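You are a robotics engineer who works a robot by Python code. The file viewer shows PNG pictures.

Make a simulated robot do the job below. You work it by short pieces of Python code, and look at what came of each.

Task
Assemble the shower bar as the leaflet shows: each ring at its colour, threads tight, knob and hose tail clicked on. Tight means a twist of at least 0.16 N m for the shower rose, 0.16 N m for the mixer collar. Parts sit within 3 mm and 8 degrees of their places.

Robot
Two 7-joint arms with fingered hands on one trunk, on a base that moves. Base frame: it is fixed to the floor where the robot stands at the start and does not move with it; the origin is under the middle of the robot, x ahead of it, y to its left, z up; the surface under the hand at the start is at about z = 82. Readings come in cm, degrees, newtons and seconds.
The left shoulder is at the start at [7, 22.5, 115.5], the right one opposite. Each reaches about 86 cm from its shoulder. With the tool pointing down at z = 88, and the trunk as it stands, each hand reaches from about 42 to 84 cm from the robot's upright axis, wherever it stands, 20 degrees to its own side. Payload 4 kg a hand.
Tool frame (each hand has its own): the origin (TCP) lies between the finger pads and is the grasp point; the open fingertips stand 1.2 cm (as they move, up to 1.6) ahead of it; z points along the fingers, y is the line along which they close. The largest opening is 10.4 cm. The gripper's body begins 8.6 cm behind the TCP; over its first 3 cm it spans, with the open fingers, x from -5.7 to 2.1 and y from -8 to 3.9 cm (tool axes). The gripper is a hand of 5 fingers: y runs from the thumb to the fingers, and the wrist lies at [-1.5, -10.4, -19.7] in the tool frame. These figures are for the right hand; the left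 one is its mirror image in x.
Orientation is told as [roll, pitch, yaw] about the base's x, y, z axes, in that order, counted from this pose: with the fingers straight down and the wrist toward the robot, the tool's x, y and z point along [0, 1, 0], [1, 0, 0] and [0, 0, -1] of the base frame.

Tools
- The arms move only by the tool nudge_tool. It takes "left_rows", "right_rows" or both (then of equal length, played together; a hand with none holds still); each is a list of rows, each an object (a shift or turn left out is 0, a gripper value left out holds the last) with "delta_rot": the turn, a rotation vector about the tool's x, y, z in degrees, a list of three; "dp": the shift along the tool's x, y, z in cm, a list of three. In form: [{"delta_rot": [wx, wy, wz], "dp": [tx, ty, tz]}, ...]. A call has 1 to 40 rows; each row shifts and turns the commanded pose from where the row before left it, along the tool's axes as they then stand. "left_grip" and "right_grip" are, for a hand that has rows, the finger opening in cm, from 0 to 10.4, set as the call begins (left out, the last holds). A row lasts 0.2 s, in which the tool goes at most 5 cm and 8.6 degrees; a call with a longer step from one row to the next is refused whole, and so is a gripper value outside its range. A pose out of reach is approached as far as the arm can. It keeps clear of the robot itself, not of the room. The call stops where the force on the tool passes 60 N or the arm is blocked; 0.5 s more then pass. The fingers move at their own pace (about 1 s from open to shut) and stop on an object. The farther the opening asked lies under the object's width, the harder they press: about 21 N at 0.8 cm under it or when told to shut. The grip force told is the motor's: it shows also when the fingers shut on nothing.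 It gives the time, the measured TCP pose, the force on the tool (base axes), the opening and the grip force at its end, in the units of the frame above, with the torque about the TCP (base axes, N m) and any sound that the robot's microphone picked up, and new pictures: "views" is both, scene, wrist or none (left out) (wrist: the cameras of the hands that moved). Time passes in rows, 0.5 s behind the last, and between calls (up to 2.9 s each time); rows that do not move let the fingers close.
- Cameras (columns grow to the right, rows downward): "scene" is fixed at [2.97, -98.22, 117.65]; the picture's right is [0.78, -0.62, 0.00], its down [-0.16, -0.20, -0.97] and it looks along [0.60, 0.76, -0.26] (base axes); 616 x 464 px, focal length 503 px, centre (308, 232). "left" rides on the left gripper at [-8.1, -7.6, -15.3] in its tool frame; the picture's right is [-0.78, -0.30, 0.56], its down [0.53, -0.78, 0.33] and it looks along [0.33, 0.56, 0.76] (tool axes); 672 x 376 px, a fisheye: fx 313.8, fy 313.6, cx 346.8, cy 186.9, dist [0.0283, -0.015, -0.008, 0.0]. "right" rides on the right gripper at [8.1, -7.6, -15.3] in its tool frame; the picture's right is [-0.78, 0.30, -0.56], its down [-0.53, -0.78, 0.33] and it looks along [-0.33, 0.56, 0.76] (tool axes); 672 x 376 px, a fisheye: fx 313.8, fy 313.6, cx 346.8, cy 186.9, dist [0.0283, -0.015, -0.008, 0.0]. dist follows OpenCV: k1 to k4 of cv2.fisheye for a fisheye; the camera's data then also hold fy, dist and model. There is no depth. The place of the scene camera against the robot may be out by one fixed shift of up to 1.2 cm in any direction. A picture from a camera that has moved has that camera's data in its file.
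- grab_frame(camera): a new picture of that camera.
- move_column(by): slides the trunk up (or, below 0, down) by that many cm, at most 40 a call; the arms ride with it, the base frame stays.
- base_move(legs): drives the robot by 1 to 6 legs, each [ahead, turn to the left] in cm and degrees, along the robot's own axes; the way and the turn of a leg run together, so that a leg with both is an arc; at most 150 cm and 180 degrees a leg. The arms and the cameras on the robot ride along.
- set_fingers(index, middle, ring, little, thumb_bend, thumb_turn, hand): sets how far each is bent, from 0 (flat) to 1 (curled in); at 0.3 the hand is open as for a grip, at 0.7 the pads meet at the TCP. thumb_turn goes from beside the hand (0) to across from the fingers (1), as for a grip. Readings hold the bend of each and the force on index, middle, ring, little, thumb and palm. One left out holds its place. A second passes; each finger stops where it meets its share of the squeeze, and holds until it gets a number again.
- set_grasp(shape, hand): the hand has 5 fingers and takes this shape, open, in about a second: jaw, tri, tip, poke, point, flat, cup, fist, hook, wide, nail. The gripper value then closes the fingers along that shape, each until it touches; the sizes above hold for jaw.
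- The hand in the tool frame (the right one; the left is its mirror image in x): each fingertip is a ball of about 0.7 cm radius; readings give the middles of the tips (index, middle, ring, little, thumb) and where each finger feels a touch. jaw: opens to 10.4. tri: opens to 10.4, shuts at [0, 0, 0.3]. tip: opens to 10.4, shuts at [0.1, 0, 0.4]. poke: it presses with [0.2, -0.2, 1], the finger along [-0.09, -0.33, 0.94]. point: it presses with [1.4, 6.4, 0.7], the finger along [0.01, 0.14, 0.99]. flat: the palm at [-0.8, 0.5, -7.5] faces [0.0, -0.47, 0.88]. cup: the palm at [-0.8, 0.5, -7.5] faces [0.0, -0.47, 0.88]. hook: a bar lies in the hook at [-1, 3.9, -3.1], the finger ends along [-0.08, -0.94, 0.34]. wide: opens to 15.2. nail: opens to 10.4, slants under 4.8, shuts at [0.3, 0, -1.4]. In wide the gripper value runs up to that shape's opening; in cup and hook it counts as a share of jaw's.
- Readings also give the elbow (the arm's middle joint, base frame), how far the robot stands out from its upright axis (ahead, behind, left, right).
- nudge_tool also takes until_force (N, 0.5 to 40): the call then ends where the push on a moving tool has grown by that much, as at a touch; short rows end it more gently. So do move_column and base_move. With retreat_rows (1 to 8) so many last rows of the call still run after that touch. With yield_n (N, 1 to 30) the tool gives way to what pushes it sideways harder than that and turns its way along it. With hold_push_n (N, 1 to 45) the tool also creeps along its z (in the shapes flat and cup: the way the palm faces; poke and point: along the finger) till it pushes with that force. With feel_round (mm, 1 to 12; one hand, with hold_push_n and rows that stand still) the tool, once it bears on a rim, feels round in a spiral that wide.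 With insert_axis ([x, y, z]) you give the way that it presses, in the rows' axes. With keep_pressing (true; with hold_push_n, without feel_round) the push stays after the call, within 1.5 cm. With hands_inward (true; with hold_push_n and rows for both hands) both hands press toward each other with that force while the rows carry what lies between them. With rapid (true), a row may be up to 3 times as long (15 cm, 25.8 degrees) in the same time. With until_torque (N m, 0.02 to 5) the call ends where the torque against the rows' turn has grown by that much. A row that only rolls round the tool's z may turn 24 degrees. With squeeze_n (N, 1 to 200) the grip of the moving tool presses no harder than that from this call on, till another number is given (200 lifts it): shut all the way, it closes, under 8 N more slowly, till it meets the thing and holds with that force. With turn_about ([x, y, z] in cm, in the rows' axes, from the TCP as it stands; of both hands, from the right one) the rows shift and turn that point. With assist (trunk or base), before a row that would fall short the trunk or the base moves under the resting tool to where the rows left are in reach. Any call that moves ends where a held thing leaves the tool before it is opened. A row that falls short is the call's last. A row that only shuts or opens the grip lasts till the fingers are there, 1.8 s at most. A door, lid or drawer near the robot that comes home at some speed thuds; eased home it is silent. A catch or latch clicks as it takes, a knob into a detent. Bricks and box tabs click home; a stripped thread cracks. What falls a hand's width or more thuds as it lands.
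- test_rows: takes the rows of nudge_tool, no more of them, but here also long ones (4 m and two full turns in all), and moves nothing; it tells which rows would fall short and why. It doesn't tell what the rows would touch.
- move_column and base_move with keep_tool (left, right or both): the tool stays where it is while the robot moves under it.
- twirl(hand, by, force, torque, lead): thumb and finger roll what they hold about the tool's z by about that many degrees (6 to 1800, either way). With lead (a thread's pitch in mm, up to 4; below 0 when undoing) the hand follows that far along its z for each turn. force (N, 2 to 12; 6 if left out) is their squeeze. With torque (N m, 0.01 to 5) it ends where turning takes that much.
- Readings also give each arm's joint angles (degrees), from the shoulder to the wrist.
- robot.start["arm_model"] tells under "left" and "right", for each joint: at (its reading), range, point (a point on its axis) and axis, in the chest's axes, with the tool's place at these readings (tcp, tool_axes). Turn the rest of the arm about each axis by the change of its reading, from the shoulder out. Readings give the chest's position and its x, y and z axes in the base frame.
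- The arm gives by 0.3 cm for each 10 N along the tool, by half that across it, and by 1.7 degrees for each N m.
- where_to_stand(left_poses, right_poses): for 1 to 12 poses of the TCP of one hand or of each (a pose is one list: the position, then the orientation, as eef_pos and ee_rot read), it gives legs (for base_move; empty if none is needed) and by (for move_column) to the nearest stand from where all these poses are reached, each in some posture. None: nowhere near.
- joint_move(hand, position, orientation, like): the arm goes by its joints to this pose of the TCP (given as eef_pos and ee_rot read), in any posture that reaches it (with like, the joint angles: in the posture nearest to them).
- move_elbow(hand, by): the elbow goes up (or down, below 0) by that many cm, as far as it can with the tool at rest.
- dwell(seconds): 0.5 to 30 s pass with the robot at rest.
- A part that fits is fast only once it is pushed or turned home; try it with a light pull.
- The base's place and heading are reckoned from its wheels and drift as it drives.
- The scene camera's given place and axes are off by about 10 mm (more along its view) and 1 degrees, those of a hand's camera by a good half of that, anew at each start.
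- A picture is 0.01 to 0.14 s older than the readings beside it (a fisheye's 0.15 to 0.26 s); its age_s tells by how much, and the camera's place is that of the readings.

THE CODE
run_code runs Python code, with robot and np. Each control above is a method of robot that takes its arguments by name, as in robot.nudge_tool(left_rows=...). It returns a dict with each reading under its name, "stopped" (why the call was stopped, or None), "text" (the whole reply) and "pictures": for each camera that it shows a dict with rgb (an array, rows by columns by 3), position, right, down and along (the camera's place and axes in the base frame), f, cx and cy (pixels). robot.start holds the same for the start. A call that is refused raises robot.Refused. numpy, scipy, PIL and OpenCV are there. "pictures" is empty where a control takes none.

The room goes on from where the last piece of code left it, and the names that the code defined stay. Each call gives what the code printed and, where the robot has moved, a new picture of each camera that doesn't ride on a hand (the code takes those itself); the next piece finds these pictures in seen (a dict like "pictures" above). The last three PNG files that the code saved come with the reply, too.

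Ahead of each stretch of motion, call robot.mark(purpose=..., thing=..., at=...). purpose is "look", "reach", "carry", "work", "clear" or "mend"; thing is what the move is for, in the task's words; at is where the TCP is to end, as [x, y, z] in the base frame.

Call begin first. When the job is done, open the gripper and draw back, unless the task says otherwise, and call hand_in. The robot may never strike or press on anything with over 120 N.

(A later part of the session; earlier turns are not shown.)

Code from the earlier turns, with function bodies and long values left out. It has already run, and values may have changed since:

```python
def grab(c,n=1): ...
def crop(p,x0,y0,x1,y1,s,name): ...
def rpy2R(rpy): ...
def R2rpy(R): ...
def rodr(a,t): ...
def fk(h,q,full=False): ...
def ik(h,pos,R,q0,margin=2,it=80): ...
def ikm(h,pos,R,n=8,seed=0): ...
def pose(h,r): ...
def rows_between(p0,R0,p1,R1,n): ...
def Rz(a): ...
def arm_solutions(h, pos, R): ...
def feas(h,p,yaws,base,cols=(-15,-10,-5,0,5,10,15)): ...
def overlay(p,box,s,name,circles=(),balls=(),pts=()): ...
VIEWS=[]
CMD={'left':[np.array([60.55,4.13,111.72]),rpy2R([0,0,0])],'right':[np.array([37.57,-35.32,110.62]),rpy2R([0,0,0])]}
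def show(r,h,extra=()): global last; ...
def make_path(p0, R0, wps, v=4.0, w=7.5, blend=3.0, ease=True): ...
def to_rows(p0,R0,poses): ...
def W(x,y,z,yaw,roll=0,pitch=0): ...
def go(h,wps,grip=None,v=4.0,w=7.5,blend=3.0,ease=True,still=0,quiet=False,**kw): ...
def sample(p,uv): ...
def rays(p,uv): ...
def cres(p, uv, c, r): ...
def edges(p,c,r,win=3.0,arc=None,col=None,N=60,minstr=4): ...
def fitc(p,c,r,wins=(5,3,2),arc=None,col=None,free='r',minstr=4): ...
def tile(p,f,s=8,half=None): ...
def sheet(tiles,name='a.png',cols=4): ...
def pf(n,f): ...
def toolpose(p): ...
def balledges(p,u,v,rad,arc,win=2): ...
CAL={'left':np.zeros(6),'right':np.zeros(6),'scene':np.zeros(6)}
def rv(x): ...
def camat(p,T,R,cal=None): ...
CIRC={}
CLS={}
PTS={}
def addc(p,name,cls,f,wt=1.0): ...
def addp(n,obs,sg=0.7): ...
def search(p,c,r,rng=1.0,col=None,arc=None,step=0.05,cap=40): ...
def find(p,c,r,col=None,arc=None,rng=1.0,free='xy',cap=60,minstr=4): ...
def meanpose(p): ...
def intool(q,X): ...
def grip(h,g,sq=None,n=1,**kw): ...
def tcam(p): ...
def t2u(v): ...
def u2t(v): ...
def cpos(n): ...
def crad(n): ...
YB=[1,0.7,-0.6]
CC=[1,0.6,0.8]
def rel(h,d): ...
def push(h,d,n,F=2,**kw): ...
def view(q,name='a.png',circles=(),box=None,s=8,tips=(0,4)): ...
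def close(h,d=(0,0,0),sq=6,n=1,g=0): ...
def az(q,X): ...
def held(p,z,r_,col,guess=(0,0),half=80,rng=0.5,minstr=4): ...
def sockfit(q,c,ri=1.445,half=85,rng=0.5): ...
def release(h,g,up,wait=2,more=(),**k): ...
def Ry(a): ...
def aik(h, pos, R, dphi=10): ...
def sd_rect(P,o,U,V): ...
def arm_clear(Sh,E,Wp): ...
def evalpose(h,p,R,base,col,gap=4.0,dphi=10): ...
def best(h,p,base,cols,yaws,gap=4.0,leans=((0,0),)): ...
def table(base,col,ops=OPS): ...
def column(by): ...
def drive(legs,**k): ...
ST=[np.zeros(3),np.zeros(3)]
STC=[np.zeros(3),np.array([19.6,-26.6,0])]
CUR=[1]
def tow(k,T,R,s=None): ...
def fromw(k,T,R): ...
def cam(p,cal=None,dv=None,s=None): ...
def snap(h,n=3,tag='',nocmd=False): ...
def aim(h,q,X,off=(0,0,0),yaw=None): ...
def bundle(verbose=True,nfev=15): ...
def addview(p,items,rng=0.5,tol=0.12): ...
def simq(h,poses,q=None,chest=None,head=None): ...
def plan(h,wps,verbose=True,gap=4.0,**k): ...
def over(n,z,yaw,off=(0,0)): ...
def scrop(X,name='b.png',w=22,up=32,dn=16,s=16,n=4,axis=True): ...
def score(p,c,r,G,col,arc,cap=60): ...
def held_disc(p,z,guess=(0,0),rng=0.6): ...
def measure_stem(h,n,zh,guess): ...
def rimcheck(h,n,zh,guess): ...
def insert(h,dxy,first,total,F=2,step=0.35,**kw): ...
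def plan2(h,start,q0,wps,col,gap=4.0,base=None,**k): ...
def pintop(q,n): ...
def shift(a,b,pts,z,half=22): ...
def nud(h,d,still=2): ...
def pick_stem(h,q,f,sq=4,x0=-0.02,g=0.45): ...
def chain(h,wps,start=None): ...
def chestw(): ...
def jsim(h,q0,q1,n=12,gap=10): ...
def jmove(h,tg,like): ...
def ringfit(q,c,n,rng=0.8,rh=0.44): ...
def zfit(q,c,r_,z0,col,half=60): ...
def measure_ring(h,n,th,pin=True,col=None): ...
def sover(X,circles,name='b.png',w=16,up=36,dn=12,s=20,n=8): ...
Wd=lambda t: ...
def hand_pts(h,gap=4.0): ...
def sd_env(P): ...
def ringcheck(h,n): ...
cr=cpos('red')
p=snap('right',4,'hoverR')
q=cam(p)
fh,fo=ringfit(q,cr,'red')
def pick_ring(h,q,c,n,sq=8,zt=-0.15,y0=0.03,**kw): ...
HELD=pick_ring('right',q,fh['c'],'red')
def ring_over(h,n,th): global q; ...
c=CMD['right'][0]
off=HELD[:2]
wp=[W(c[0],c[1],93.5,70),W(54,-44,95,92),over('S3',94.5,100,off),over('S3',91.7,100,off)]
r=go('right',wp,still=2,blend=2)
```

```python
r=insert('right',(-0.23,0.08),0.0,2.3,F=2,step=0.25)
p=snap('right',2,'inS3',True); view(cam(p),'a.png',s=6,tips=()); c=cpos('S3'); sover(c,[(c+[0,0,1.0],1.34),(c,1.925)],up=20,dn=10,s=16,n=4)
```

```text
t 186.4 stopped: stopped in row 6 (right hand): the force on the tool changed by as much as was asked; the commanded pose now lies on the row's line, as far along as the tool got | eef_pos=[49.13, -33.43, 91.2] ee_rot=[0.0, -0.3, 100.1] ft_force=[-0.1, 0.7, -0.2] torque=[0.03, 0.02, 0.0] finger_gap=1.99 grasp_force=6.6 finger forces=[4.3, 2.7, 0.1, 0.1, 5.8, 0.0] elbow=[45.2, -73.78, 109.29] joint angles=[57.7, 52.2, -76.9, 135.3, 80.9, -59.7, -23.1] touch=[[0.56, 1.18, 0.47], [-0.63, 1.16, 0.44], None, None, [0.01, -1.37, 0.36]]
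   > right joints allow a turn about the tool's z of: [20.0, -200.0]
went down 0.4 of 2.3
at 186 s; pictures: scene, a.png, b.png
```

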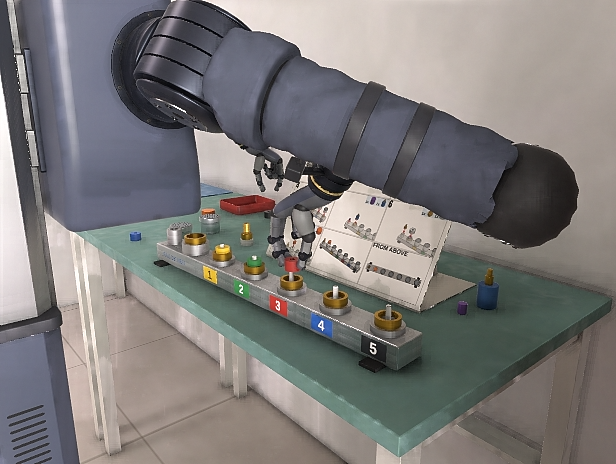

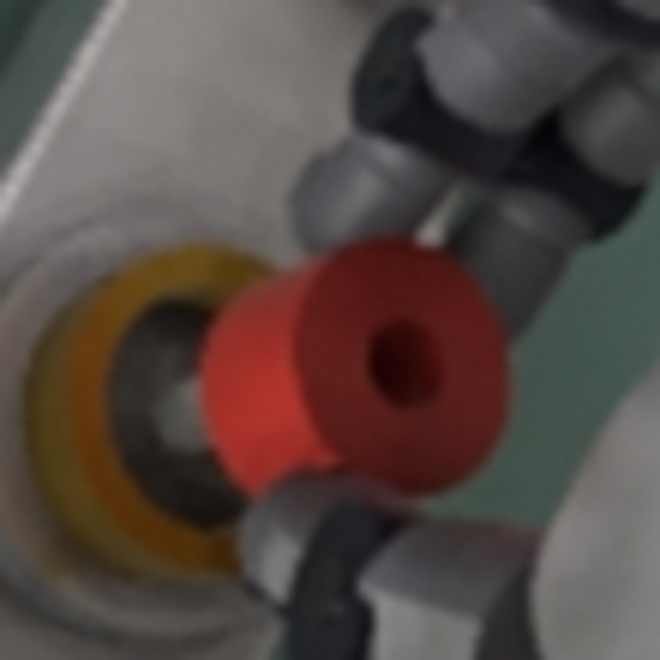

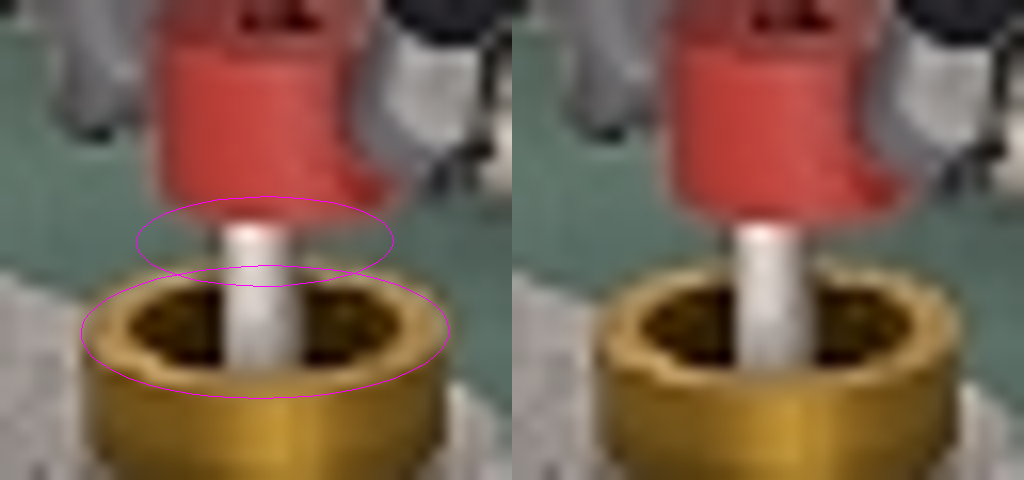

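```python
VIEWS[-1]['nocmd']=True
t,ts=ring_over('right','S3',HELD)
print(q['T'],CMD['right'][0])
```

```text
hole [-0.04  0.04 -0.09] bottom [-0.02  0.02  1.69] 16 socket [0.19 0.05 3.31] 24 map [ 0.25 -0.13  3.31]
=> move [0.23 0.01]
[ 49.   -33.97  91.25] [ 49.03 -34.01  91.3 ]
at 186 s; pictures: a.png, b.png
```

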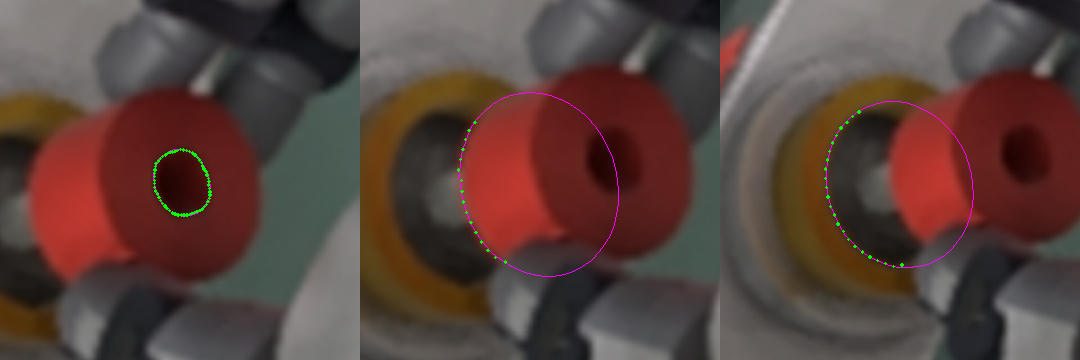

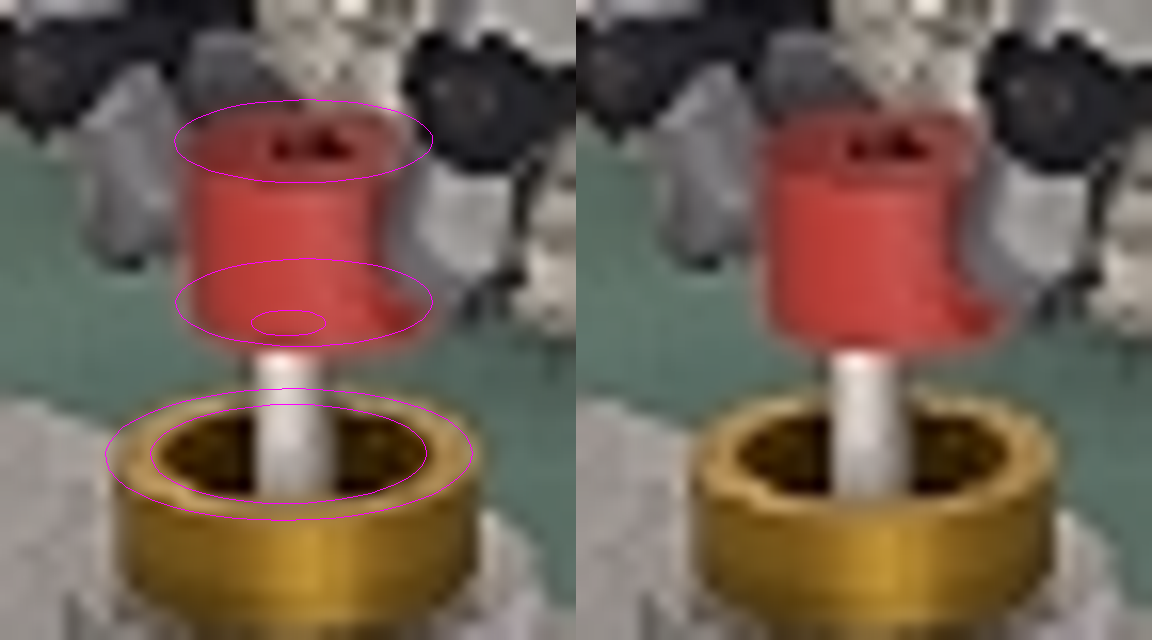

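```python
r=insert('right',(0.19,0.0),-0.1,1.85,F=2,step=0.25)
p=snap('right',2,'inS3',True); view(cam(p),'a.png',s=6,tips=()); c=cpos('S3'); sover(c,[(c+[0,0,1.0],1.34),(c,1.925)],up=22,dn=10,s=16,n=4)
```

```text
t 188.8 stopped: None | eef_pos=[48.83, -33.61, 89.3] ee_rot=[0.0, -0.3, 100.1] ft_force=[-0.3, 0.0, -0.2] torque=[0.0, 0.02, 0.0] finger_gap=1.93 grasp_force=5.7 finger forces=[3.1, 2.4, 0.0, 0.0, 5.2, 0.0] elbow=[44.71, -73.73, 108.41] joint angles=[55.4, 52.4, -78.3, 134.5, 78.3, -58.2, -24.2] touch=[[0.64, 1.19, 0.37], [-0.58, 1.15, 0.4], None, None, [0.02, -1.29, 0.32]]
   > right joints allow a turn about the tool's z of: [30.0, -200.0]
went down 1.85 of 1.85
at 189 s; pictures: scene, a.png, b.png
```

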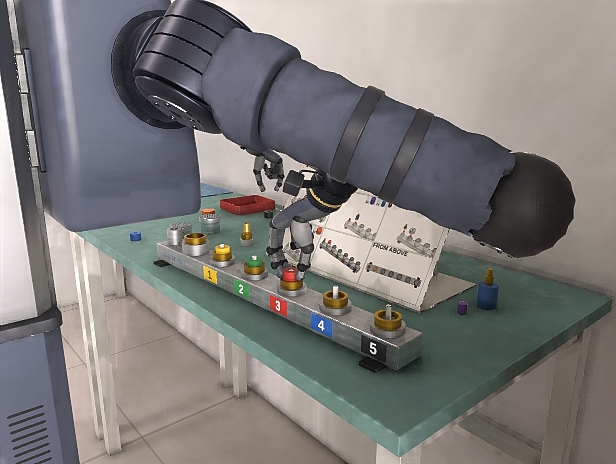

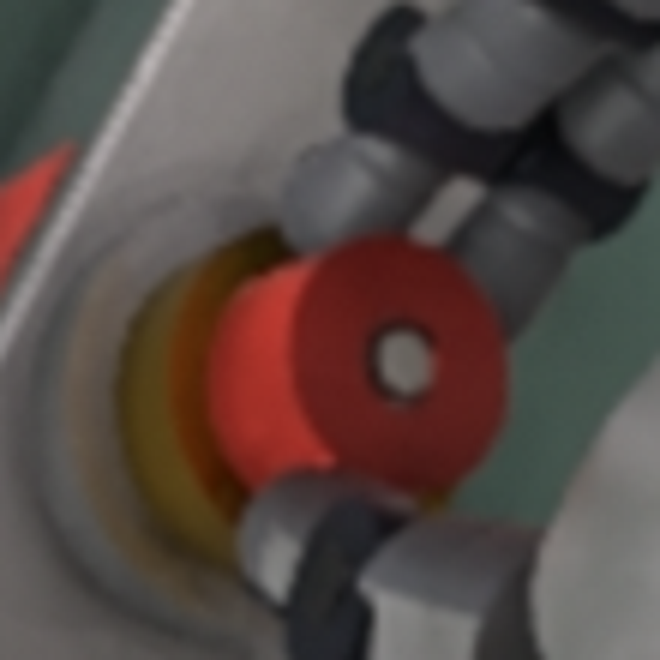

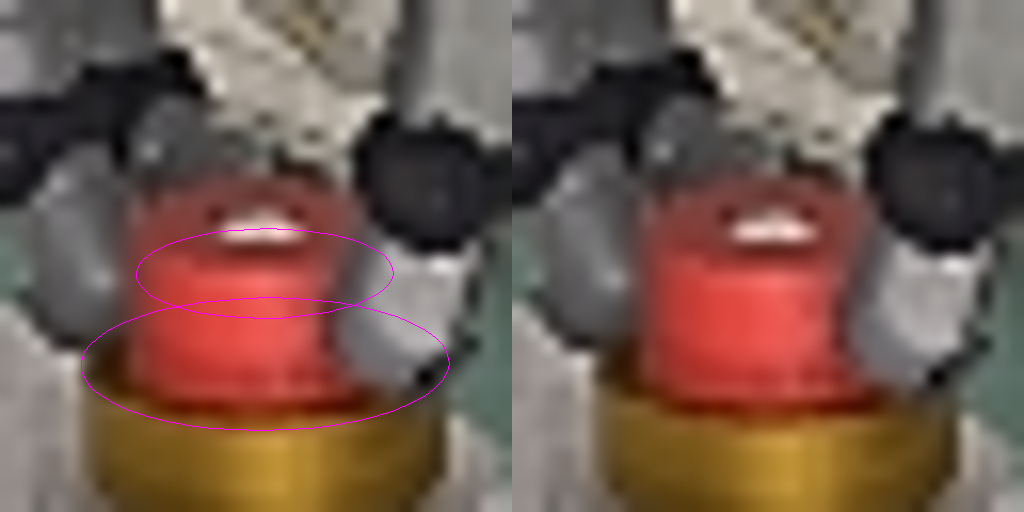

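```python
def letgo_ring(h,n):
    r=robot.nudge_tool(**{h+'_rows':[{'dp':[0,0,-0.15]}]+[{'dp':[0,0,0]}]*2,h+'_grip':4.0}); show(r,h); CMD[h][0]=CMD[h][0]+[0,0,0.15]
    p=snap(h,3,'open',True); view(cam(p),s=5,tips=()); c=cpos(n); sover(c,[(c+[0,0,1.0],1.34),(c,1.925)],up=18,dn=10,s=14,n=5)
robot.mark(purpose='clear',thing='red ring',at=[70,-62,97])
letgo_ring('right','S3')
```

```text
t 189.8 stopped: None | eef_pos=[48.79, -33.65, 89.5] ee_rot=[-0.1, -0.3, 100.1] ft_force=[0.7, 0.5, 0.3] torque=[-0.02, -0.02, 0.01] finger_gap=3.5 grasp_force=0.0 finger forces=[0.0, 0.1, 0.0, 0.0, 0.1, 0.0] elbow=[44.71, -73.73, 108.41] joint angles=[55.5, 52.4, -78.2, 134.6, 78.4, -58.3, -24.1]
   > right joints allow a turn about the tool's z of: [30.0, -200.0]
at 190 s; pictures: scene, a.png, b.png
```

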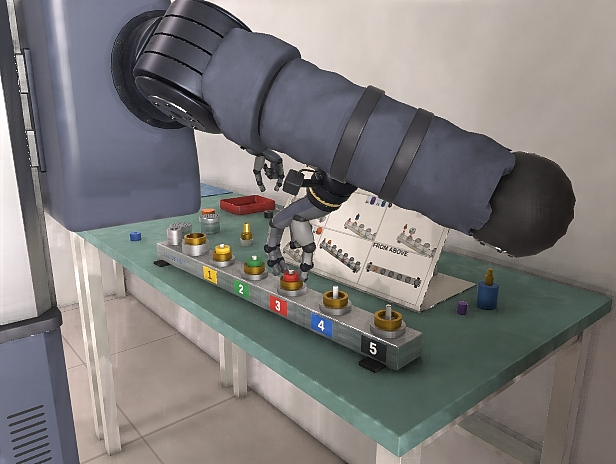

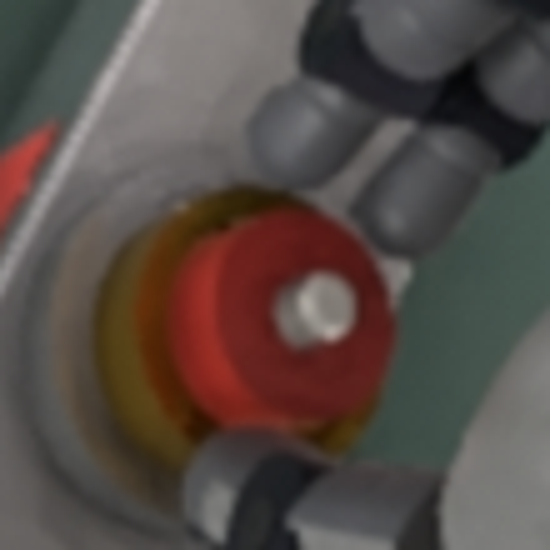

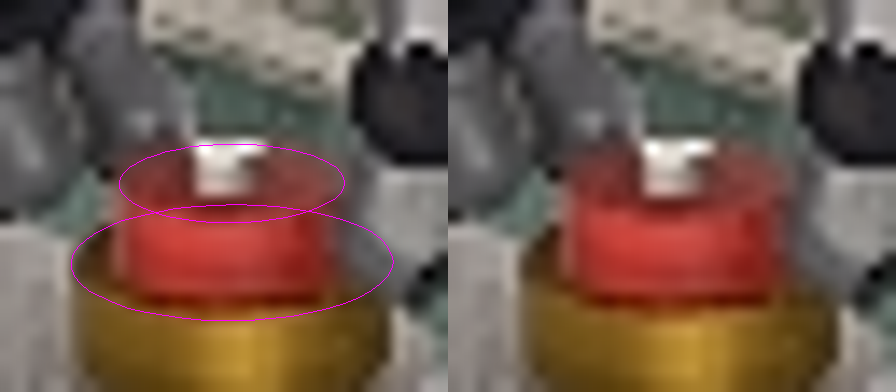

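```python
import inspect
print(CIRC); print(CLS); print(PTS); print(CAL); print(ST,STC,CUR); print(YB,CC)
S=grab('scene',4); crop(S,0,0,616,464,2,'a.png')
```

```text
{'collar': [array([77.88,  4.88]), 'collar'], 'collar_h': [array([77.88,  4.88]), 'chole'], 'rose4': [array([89.89,  2.73]), 'rose'], 'rose3': [array([82.9 , 15.64]), 'rose'], 'discB': [array([71.29, 22.98]), 'disc'], 'discC': [array([70.19,  2.18]), 'disc'], 'mix': [array([45.48, -4.76]), 'mix'], 'S1': [array([ 46.54, -14.21]), 'sock'], 'S2': [array([ 47.68, -24.17]), 'sock'], 'S3': [array([ 48.79, -34.13]), 'sock'], 'S4': [array([ 49.92, -44.05]), 'sock'], 'discB2': [array([77.11, 25.47]), 'disc'], 'discA': [array([40.52, 17.29]), 'disc'], 'S5': [array([ 51.05, -53.98]), 'sock'], 'blueT': [array([42.81, 24.65]), 'ring'], 'inletT': [array([44.49,  3.67]), 'inlet'], 'yellow': [array([ 60.82, -55.2 ]), 'ring'], 'red': [array([ 65.7, -61.2]), 'ring'], 'black': [array([82.57, 24.08]), 'ring'], 'discD': [array([88.16, -6.04]), 'disc'], 'rose5': [array([ 90.24, -18.69]), 'rose'], 'discE': [array([ 86.73, -57.99]), 'disc'], 'green': [array([ 92.86, -55.46]), 'ring'], 'purple': [array([ 71.53, -52.08]), 'purple'], 'cart': [array([ 77.33, -52.97]), 'cart']}
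{'collar': array([84.55,  2.8 ]), 'chole': array([84.54,  0.82]), 'rose': array([86.19,  2.38]), 'disc': array([83.21,  1.4 ]), 'mix': array([89.11,  2.24]), 'sock': array([87.94,  1.92]), 'ring': array([83.65,  1.34]), 'inlet': array([88.93,  1.59]), 'purple': array([83.76,  0.77]), 'cart': array([86.04,  1.73])}
{'pinB': array([71.24, 22.97, 85.59]), 'tail': array([63.41,  4.66, 87.08]), 'leafBL': array([62.1 , -5.78, 82.03]), 'leafTL': array([ 76.97,  -4.53, 108.3 ]), 'leafTR': array([ 80.52, -46.43, 108.31]), 'spindle': array([ 77.31, -52.93,  88.79])}
{'left': array([-0.42, -0.49,  0.21, -0.04, -0.05,  0.01]), 'right': array([ 0.19, -0.03,  0.09, -0.08, -0.2 ,  0.11]), 'scene': array([-0.47,  0.19,  0.57, -0.91,  0.41,  0.49])}
[array([ 0., -0.,  0.]), array([-0.15, -0.52,  0.1 ])] [array([0., 0., 0.]), array([ 19.6, -26.6,   0. ])] [1]
[1, 0.7, -0.6] [1, 0.6, 0.8]
at 190 s; pictures: a.png
```

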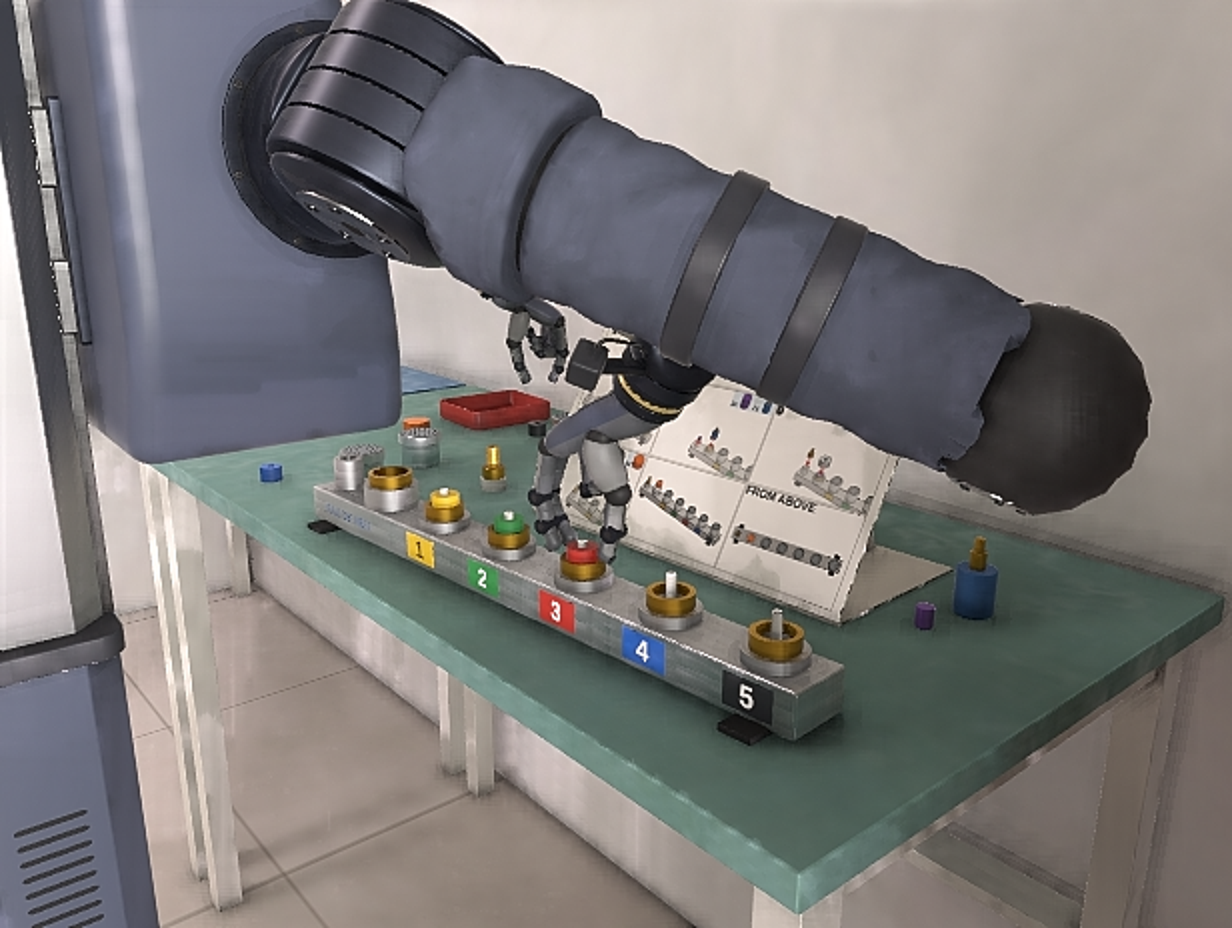

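```python
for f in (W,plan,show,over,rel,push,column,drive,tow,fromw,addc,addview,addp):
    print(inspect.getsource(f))
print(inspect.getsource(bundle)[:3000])
plan('right',[W(48.84,-34.04,94.5,100),W(54,-44,95,92),W(70,-60,95,45)],gap=4)
```

```text
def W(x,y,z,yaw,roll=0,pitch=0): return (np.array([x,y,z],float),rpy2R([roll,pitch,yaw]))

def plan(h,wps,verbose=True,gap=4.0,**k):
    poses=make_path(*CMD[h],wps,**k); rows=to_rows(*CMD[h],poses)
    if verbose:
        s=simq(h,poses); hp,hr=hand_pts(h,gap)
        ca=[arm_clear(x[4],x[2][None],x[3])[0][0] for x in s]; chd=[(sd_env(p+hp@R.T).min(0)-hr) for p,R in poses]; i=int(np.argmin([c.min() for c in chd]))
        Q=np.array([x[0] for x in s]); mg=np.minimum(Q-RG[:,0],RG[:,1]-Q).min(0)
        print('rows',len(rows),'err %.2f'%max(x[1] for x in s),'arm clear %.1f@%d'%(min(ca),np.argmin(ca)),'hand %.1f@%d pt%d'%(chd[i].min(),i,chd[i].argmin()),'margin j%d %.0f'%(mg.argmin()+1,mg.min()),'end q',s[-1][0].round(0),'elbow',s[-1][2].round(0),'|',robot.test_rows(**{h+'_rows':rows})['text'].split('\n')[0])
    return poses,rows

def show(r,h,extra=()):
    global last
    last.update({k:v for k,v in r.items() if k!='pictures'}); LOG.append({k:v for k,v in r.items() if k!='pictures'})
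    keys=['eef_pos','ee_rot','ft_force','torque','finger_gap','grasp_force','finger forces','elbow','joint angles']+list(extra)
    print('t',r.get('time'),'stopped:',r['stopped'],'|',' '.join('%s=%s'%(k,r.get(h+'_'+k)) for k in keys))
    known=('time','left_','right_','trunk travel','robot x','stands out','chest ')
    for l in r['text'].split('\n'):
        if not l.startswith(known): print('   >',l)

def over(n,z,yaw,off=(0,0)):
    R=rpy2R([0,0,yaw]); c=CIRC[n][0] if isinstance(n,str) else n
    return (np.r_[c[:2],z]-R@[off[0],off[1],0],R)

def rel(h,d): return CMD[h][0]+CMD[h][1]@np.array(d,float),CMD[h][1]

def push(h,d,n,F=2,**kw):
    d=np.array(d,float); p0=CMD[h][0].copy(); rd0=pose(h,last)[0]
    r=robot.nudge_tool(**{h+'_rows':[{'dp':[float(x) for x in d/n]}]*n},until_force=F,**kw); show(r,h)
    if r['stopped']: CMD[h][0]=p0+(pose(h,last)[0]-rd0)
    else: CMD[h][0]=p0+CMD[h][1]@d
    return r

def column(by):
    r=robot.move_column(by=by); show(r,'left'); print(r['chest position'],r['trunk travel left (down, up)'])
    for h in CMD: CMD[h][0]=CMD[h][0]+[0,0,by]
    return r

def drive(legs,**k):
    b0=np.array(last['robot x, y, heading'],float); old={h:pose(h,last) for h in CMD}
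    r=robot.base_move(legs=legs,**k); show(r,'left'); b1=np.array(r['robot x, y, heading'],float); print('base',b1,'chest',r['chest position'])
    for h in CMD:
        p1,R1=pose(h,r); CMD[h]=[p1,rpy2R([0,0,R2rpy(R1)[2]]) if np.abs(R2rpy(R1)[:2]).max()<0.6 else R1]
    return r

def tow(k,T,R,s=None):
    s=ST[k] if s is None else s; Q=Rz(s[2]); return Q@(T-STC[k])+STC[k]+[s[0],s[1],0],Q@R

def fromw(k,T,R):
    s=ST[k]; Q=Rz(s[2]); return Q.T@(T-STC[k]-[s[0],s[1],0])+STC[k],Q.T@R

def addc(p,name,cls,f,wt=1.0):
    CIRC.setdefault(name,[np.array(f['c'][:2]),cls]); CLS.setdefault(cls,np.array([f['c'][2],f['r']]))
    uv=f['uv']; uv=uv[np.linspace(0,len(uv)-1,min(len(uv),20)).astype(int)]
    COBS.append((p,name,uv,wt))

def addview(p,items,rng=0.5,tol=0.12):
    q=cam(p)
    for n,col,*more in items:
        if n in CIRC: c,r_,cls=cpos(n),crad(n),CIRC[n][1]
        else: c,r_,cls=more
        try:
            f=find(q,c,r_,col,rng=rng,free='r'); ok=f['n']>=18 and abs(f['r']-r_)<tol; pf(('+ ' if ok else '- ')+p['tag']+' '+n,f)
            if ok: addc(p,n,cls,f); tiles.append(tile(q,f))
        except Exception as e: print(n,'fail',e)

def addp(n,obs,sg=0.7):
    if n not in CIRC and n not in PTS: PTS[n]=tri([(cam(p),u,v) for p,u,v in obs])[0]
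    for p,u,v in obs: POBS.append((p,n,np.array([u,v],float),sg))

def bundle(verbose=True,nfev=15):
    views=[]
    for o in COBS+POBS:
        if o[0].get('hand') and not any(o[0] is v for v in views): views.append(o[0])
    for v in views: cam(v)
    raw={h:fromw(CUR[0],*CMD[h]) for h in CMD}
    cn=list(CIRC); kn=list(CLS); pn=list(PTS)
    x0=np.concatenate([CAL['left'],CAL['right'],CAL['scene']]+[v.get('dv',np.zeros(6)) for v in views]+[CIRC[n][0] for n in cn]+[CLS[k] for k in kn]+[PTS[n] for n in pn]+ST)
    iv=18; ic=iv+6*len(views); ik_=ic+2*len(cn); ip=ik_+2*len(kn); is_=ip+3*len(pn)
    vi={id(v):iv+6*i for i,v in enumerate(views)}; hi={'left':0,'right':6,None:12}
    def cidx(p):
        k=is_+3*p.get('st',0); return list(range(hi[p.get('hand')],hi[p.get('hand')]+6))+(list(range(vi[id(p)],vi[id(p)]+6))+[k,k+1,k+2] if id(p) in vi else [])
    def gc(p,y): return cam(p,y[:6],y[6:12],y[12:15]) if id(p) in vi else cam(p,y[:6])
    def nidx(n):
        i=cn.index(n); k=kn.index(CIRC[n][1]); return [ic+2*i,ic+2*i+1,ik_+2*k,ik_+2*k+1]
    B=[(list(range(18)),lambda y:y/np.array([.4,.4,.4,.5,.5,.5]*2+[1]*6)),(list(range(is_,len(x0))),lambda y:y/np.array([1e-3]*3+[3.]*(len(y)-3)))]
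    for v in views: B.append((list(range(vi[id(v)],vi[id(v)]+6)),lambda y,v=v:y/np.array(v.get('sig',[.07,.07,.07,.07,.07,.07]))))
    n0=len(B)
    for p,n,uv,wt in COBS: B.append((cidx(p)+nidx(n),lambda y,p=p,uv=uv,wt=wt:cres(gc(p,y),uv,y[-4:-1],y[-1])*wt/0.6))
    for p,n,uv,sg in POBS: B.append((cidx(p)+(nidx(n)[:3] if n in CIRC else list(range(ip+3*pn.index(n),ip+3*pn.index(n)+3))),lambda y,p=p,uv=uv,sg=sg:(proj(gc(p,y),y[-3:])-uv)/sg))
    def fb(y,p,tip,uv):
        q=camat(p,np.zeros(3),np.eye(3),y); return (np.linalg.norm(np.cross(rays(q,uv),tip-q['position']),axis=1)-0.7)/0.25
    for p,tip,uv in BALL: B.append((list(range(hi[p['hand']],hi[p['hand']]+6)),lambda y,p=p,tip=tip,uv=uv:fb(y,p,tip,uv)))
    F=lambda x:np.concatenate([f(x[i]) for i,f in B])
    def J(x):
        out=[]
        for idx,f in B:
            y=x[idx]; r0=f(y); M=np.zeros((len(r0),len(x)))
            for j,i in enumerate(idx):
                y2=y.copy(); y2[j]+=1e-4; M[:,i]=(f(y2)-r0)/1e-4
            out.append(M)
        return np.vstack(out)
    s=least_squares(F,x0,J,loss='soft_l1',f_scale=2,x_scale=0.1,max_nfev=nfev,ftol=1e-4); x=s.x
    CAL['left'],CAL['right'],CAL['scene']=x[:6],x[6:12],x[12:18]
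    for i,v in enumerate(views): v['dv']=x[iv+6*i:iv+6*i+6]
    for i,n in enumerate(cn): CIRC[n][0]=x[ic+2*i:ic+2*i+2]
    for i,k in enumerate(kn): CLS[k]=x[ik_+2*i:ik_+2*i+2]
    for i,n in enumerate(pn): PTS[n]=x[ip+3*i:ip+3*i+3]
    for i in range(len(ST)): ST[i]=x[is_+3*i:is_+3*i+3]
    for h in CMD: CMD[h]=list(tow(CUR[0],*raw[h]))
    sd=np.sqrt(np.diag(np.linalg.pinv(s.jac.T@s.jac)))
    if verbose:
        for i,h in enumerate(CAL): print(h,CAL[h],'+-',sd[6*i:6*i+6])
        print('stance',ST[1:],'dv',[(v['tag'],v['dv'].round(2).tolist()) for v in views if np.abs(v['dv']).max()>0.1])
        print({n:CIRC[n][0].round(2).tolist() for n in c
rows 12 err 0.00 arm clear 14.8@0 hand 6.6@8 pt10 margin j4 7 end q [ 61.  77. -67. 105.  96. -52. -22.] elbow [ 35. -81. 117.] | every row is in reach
at 190 s; pictures: scene
```

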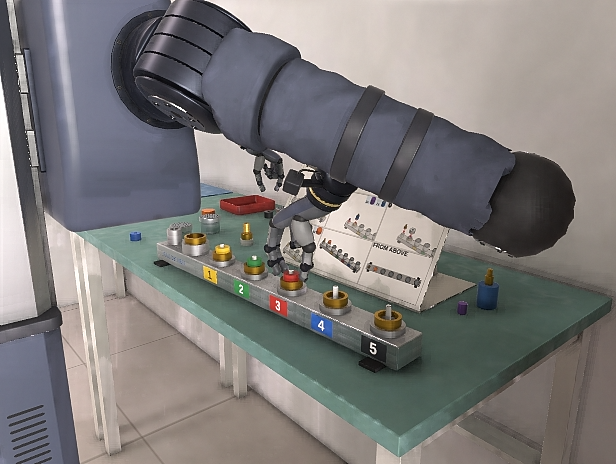

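```python
robot.mark(purpose='clear',thing='red ring',at=[70,-62,97])
r=go('right',[W(48.84,-34.04,94.5,100),W(54,-44,95,92),W(70,-62,97,40)],still=2)
sover(cpos('S3'),[(cpos('S3')+[0,0,1.0],1.34),(cpos('S3'),1.925)],up=18,dn=10,s=14,n=5)
p=snap('left',3,'black'); q=cam(p); view(q,'a.png',circles=[(cpos('black'),1.34)],box=(260,120,460,300),s=5)
```

```text
t 192.7 stopped: None | eef_pos=[70.03, -61.43, 97.02] ee_rot=[0.2, 0.1, 40.1] ft_force=[-0.3, 0.3, 0.3] torque=[-0.04, 0.03, 0.04] finger_gap=3.88 grasp_force=0.0 finger forces=[0.1, 0.0, 0.0, 0.0, 0.1, 0.0] elbow=[34.34, -81.12, 117.02] joint angles=[59.5, 78.7, -61.7, 105.4, 94.9, -54.3, -17.9]
   > right joints allow a turn about the tool's z of: [170.0, -160.0]
at 193 s; pictures: scene, b.png, a.png
```

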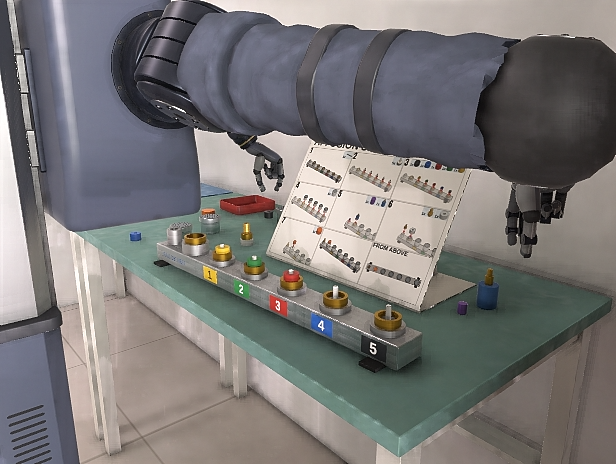

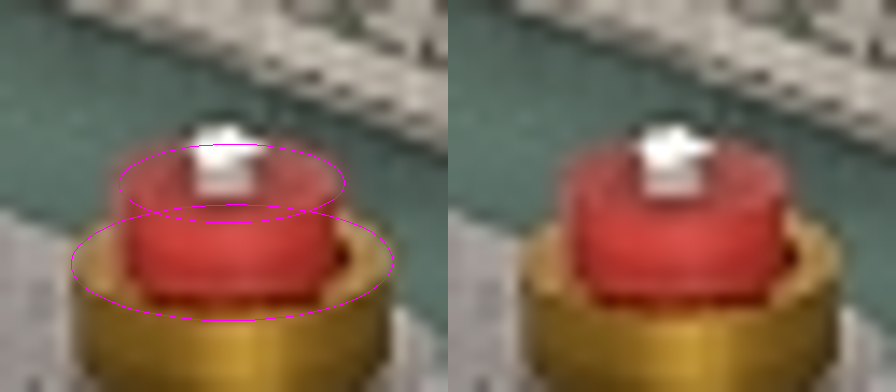

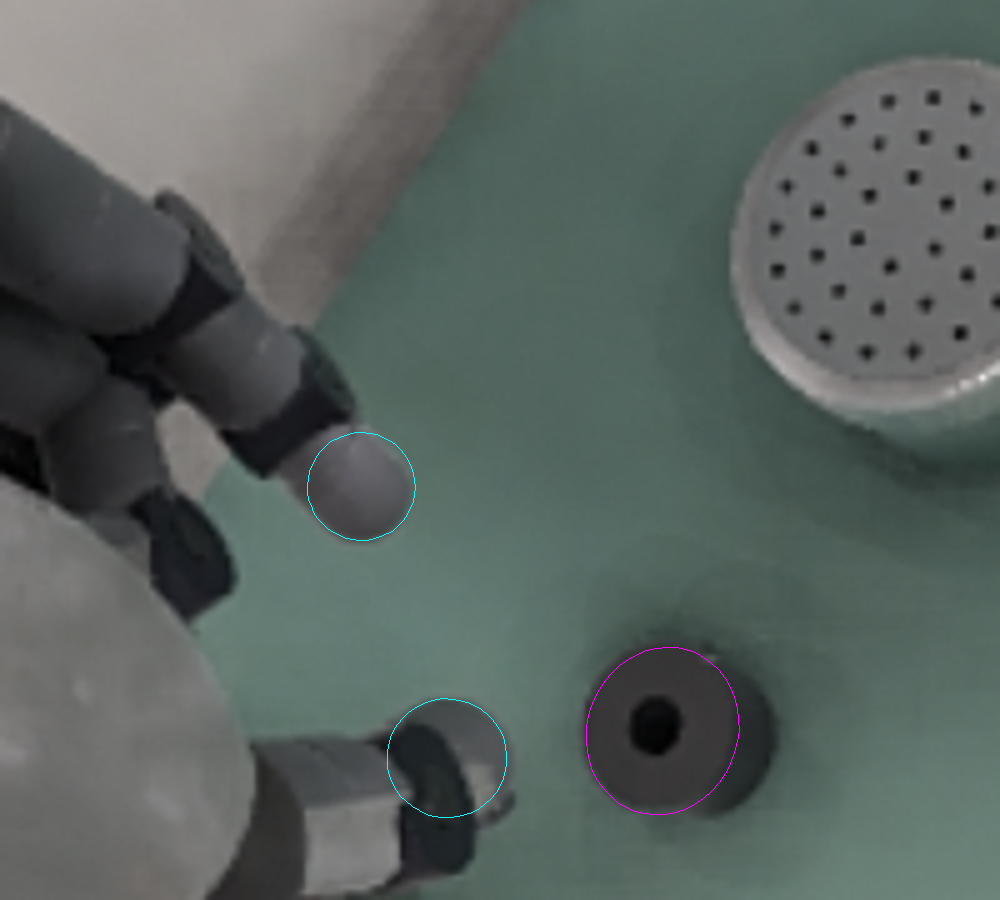

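```python
fh,fo=ringfit(q,cpos('black'),'black',0.6); print(fh['c'],fh['r'],fh['n'],fo['c'],fo['n'])
c=fh['c']
robot.mark(purpose='reach',thing='black ring',at=[c[0],c[1],83.5])
r=robot.set_grasp(shape='tri',hand='left'); show(r,'left')
tp,R=aim('left',q,[c[0],c[1],87.5])
r=go('left',[(tp,R)],grip=4.0,v=1.0,still=3)
p=snap('left',3,'black2'); q=cam(p); fh,fo=ringfit(q,c,'black',0.6); print(fh['c'],fh['r'],fh['n'],fo['c'],fo['n'],intool(q,fh['c'])); view(q,'a.png',circles=[(fh['c'],0.455),(fo['c'],1.34)],box=(280,160,420,300),s=6,tips=(0,1,4))
```

```text
[82.7  24.08 83.65] 0.46296041724521153 60 [82.69 24.08 83.65] 33
t 193.6 stopped: None | eef_pos=[83.32, 24.18, 90.95] ee_rot=[-0.1, -0.1, -25.2] ft_force=[-0.6, 0.8, 0.4] torque=[-0.01, 0.0, -0.02] finger_gap=9.39 grasp_force=0.0 finger forces=[0.1, 0.1, 0.0, 0.1, 0.1, 0.1] elbow=[44.95, 22.76, 116.82] joint angles=[79.1, 58.4, -91.3, 49.5, 119.4, -49.6, -46.9]
t 196.0 stopped: None | eef_pos=[82.79, 24.53, 87.51] ee_rot=[-0.1, -0.1, -25.2] ft_force=[0.3, -0.4, -0.6] torque=[0.0, 0.02, -0.02] finger_gap=4.0 grasp_force=0.1 finger forces=[0.0, 0.1, 0.0, 0.1, 0.0, 0.2] elbow=[45.04, 22.71, 114.95] joint angles=[74.1, 57.0, -89.2, 46.8, 121.4, -47.5, -50.8]
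   > left joints allow a turn about the tool's z of: [20.0, -20.0]
[82.58 23.98 83.65] 0.45786213733943404 60 [82.57 23.99 83.65] 33 [-0.02 -0.03  3.77]
at 196 s; pictures: scene, a.png
```

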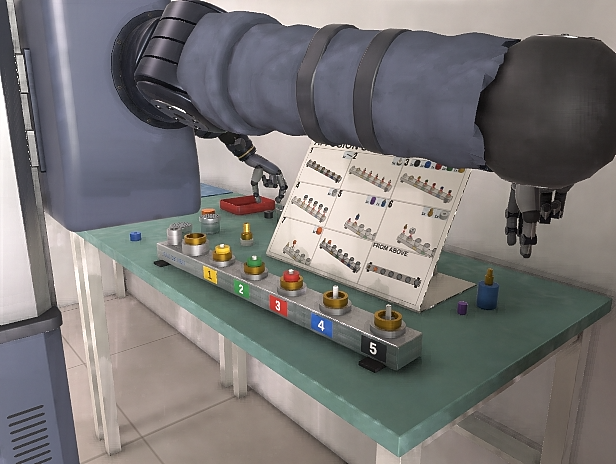

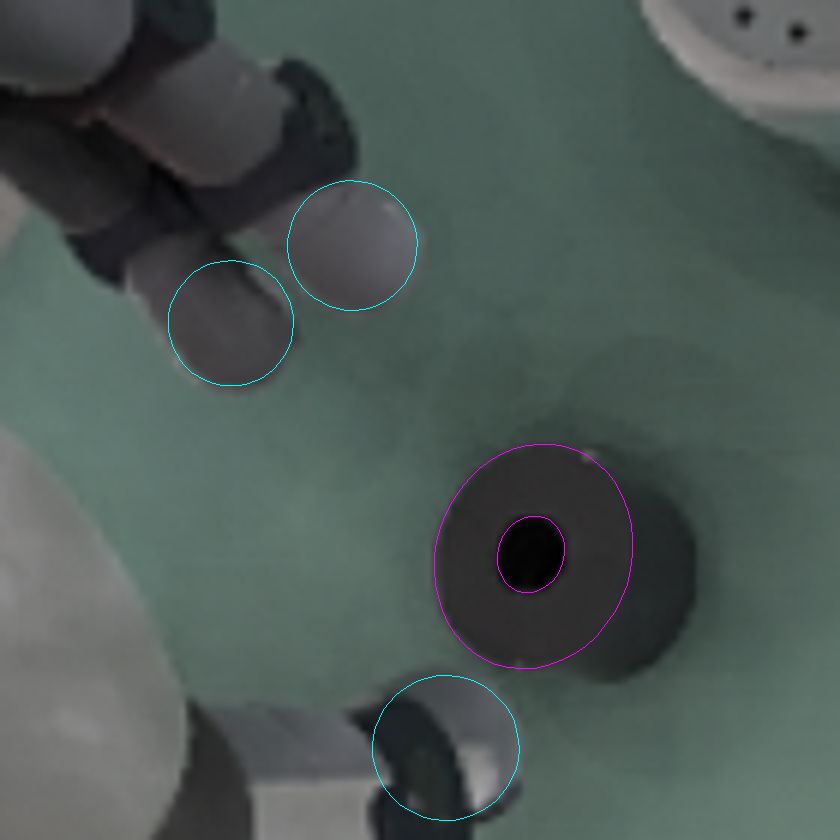

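```python
HELD=pick_ring('left',q,fh['c'],'black')
plan('left',[(CMD['left'][0]+[0,0,6],CMD['left'][1]),W(68,8,95,-40),W(56,-4,96,-60),W(54,-30,96,-80),over('S5',94,-85,HELD[:2]),over('S5',91.7,-85,HELD[:2])],gap=3)
```

```text
t 197.1 stopped: None | eef_pos=[82.68, 24.31, 83.59] ee_rot=[-0.2, -0.2, -25.2] ft_force=[-0.8, -0.3, 0.0] torque=[0.01, -0.01, -0.02] finger_gap=4.04 grasp_force=0.1 finger forces=[0.0, 0.0, 0.0, 0.0, 0.0, 0.1] elbow=[45.72, 21.84, 113.17] joint angles=[68.7, 54.3, -86.4, 42.3, 123.6, -45.5, -55.5]
   > left joints allow a turn about the tool's z of: [10.0, -20.0]
ring [ 0.12  0.14 -0.04] [ 0.12  0.14 -0.04] 60 0.46303673873128054
t 198.9 stopped: None | eef_pos=[82.71, 24.32, 83.55] ee_rot=[-0.1, -0.1, -25.2] ft_force=[0.5, 0.1, 0.0] torque=[-0.03, 0.0, 0.0] finger_gap=2.12 grasp_force=8.4 finger forces=[3.9, 2.9, 0.0, 0.0, 6.4, 0.1] elbow=[45.72, 21.84, 113.17] joint angles=[68.7, 54.2, -86.4, 42.3, 123.6, -45.5, -55.5] fingertips=[[-0.81, 1.74, 0.41], [0.89, 1.62, 0.24], [2.54, -0.57, -6.4], [3.58, -0.59, -6.9], [0.02, -1.77, 0.28]] touch=[[-0.66, 1.22, 0.39], [0.58, 1.16, 0.27], None, None, [-0.12, -1.31, 0.31]]
   > left joints allow a turn about the tool's z of: [10.0, -20.0]
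held [ 0.17  0.14 -0.04] 60
rows 26 err 0.01 arm clear 11.5@0 hand 6.2@9 pt10 margin j4 7 end q [ 78. -12. -97.  92.  64. -52.  25.] elbow [ 57. -13. 114.] | every row is in reach
at 199 s; pictures: scene, a.png
```

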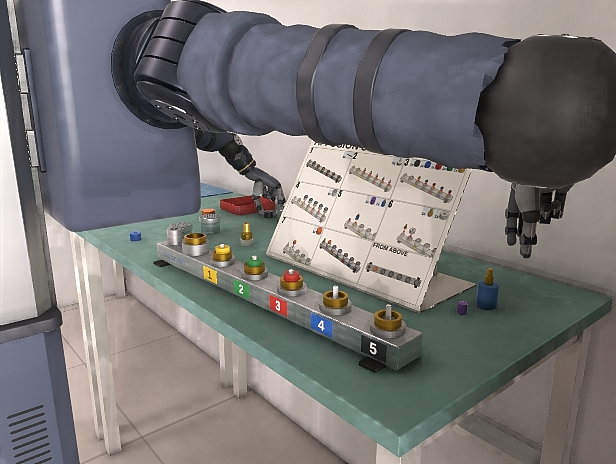

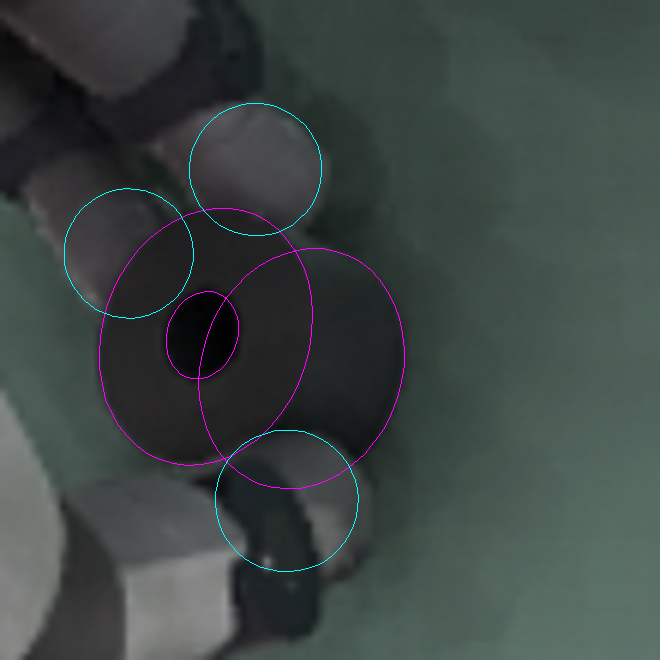

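```python
robot.mark(purpose='carry',thing='black ring',at=[51.05,-53.98,89.4])
r=go('left',[(CMD['left'][0]+[0,0,6.5],CMD['left'][1]),W(68,8,95,-40),W(56,-4,96,-60),W(54,-30,96,-80),over('S5',94.5,-85,HELD[:2]),over('S5',91.7,-85,HELD[:2])],still=3)
t,ts=ring_over('left','S5',HELD)
```

```text
t 204.8 stopped: None | eef_pos=[51.25, -53.46, 91.76] ee_rot=[0.1, -0.1, -85.3] ft_force=[0.8, 0.6, -0.3] torque=[0.0, 0.01, 0.0] finger_gap=2.19 grasp_force=8.0 finger forces=[3.8, 3.2, 0.0, 0.0, 6.2, 0.0] elbow=[57.07, -12.33, 111.32] joint angles=[73.5, -11.3, -92.6, 91.9, 60.9, -56.1, 21.6]
   > left joints allow a turn about the tool's z of: [50.0, -40.0]
hole [ 0.2   0.18 -0.04] bottom [0.22 0.17 1.74] 16 socket [-0.17 -0.02  3.77] 25 map [-0.01  0.05  3.77]
=> move [-0.37 -0.21]
at 205 s; pictures: scene, a.png, b.png
```

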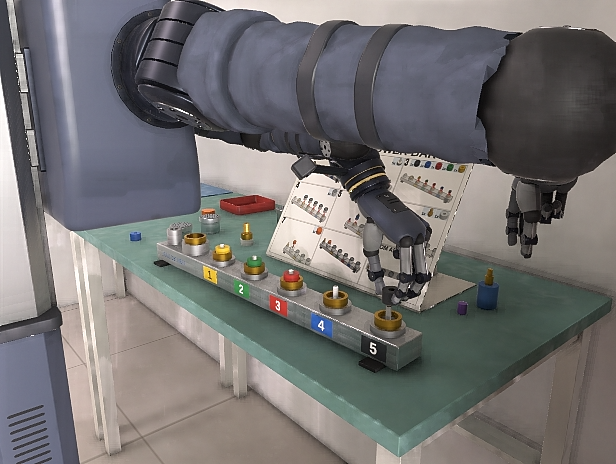

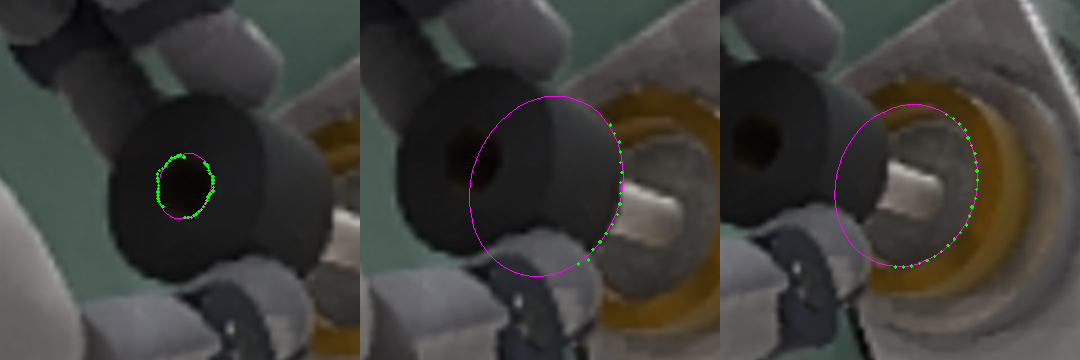

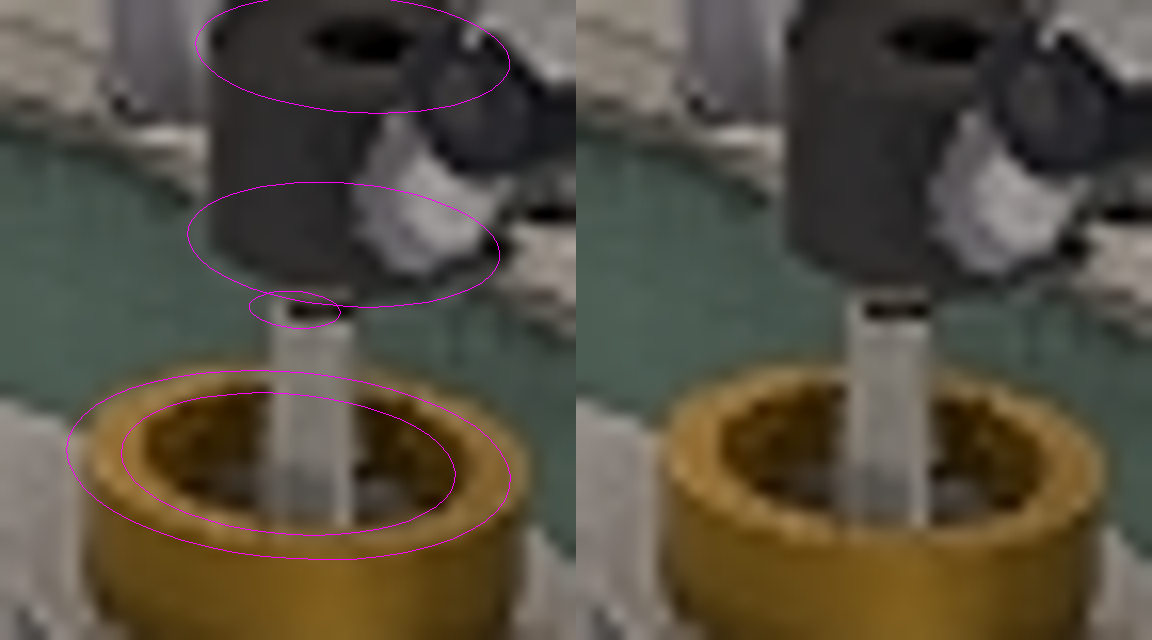

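```python
nud('left',[-0.28,-0.15,0.25],still=2)
t,ts=ring_over('left','S5',t)
```

```text
nudged [-0.28 -0.15  0.25] None
hole [ 0.21  0.18 -0.04] bottom [0.22 0.16 1.74] 16 socket [0.06 0.01 3.51] 25 map [0.28 0.16 3.52]
=> move [-0.14 -0.17]
at 206 s; pictures: scene, a.png, b.png
```

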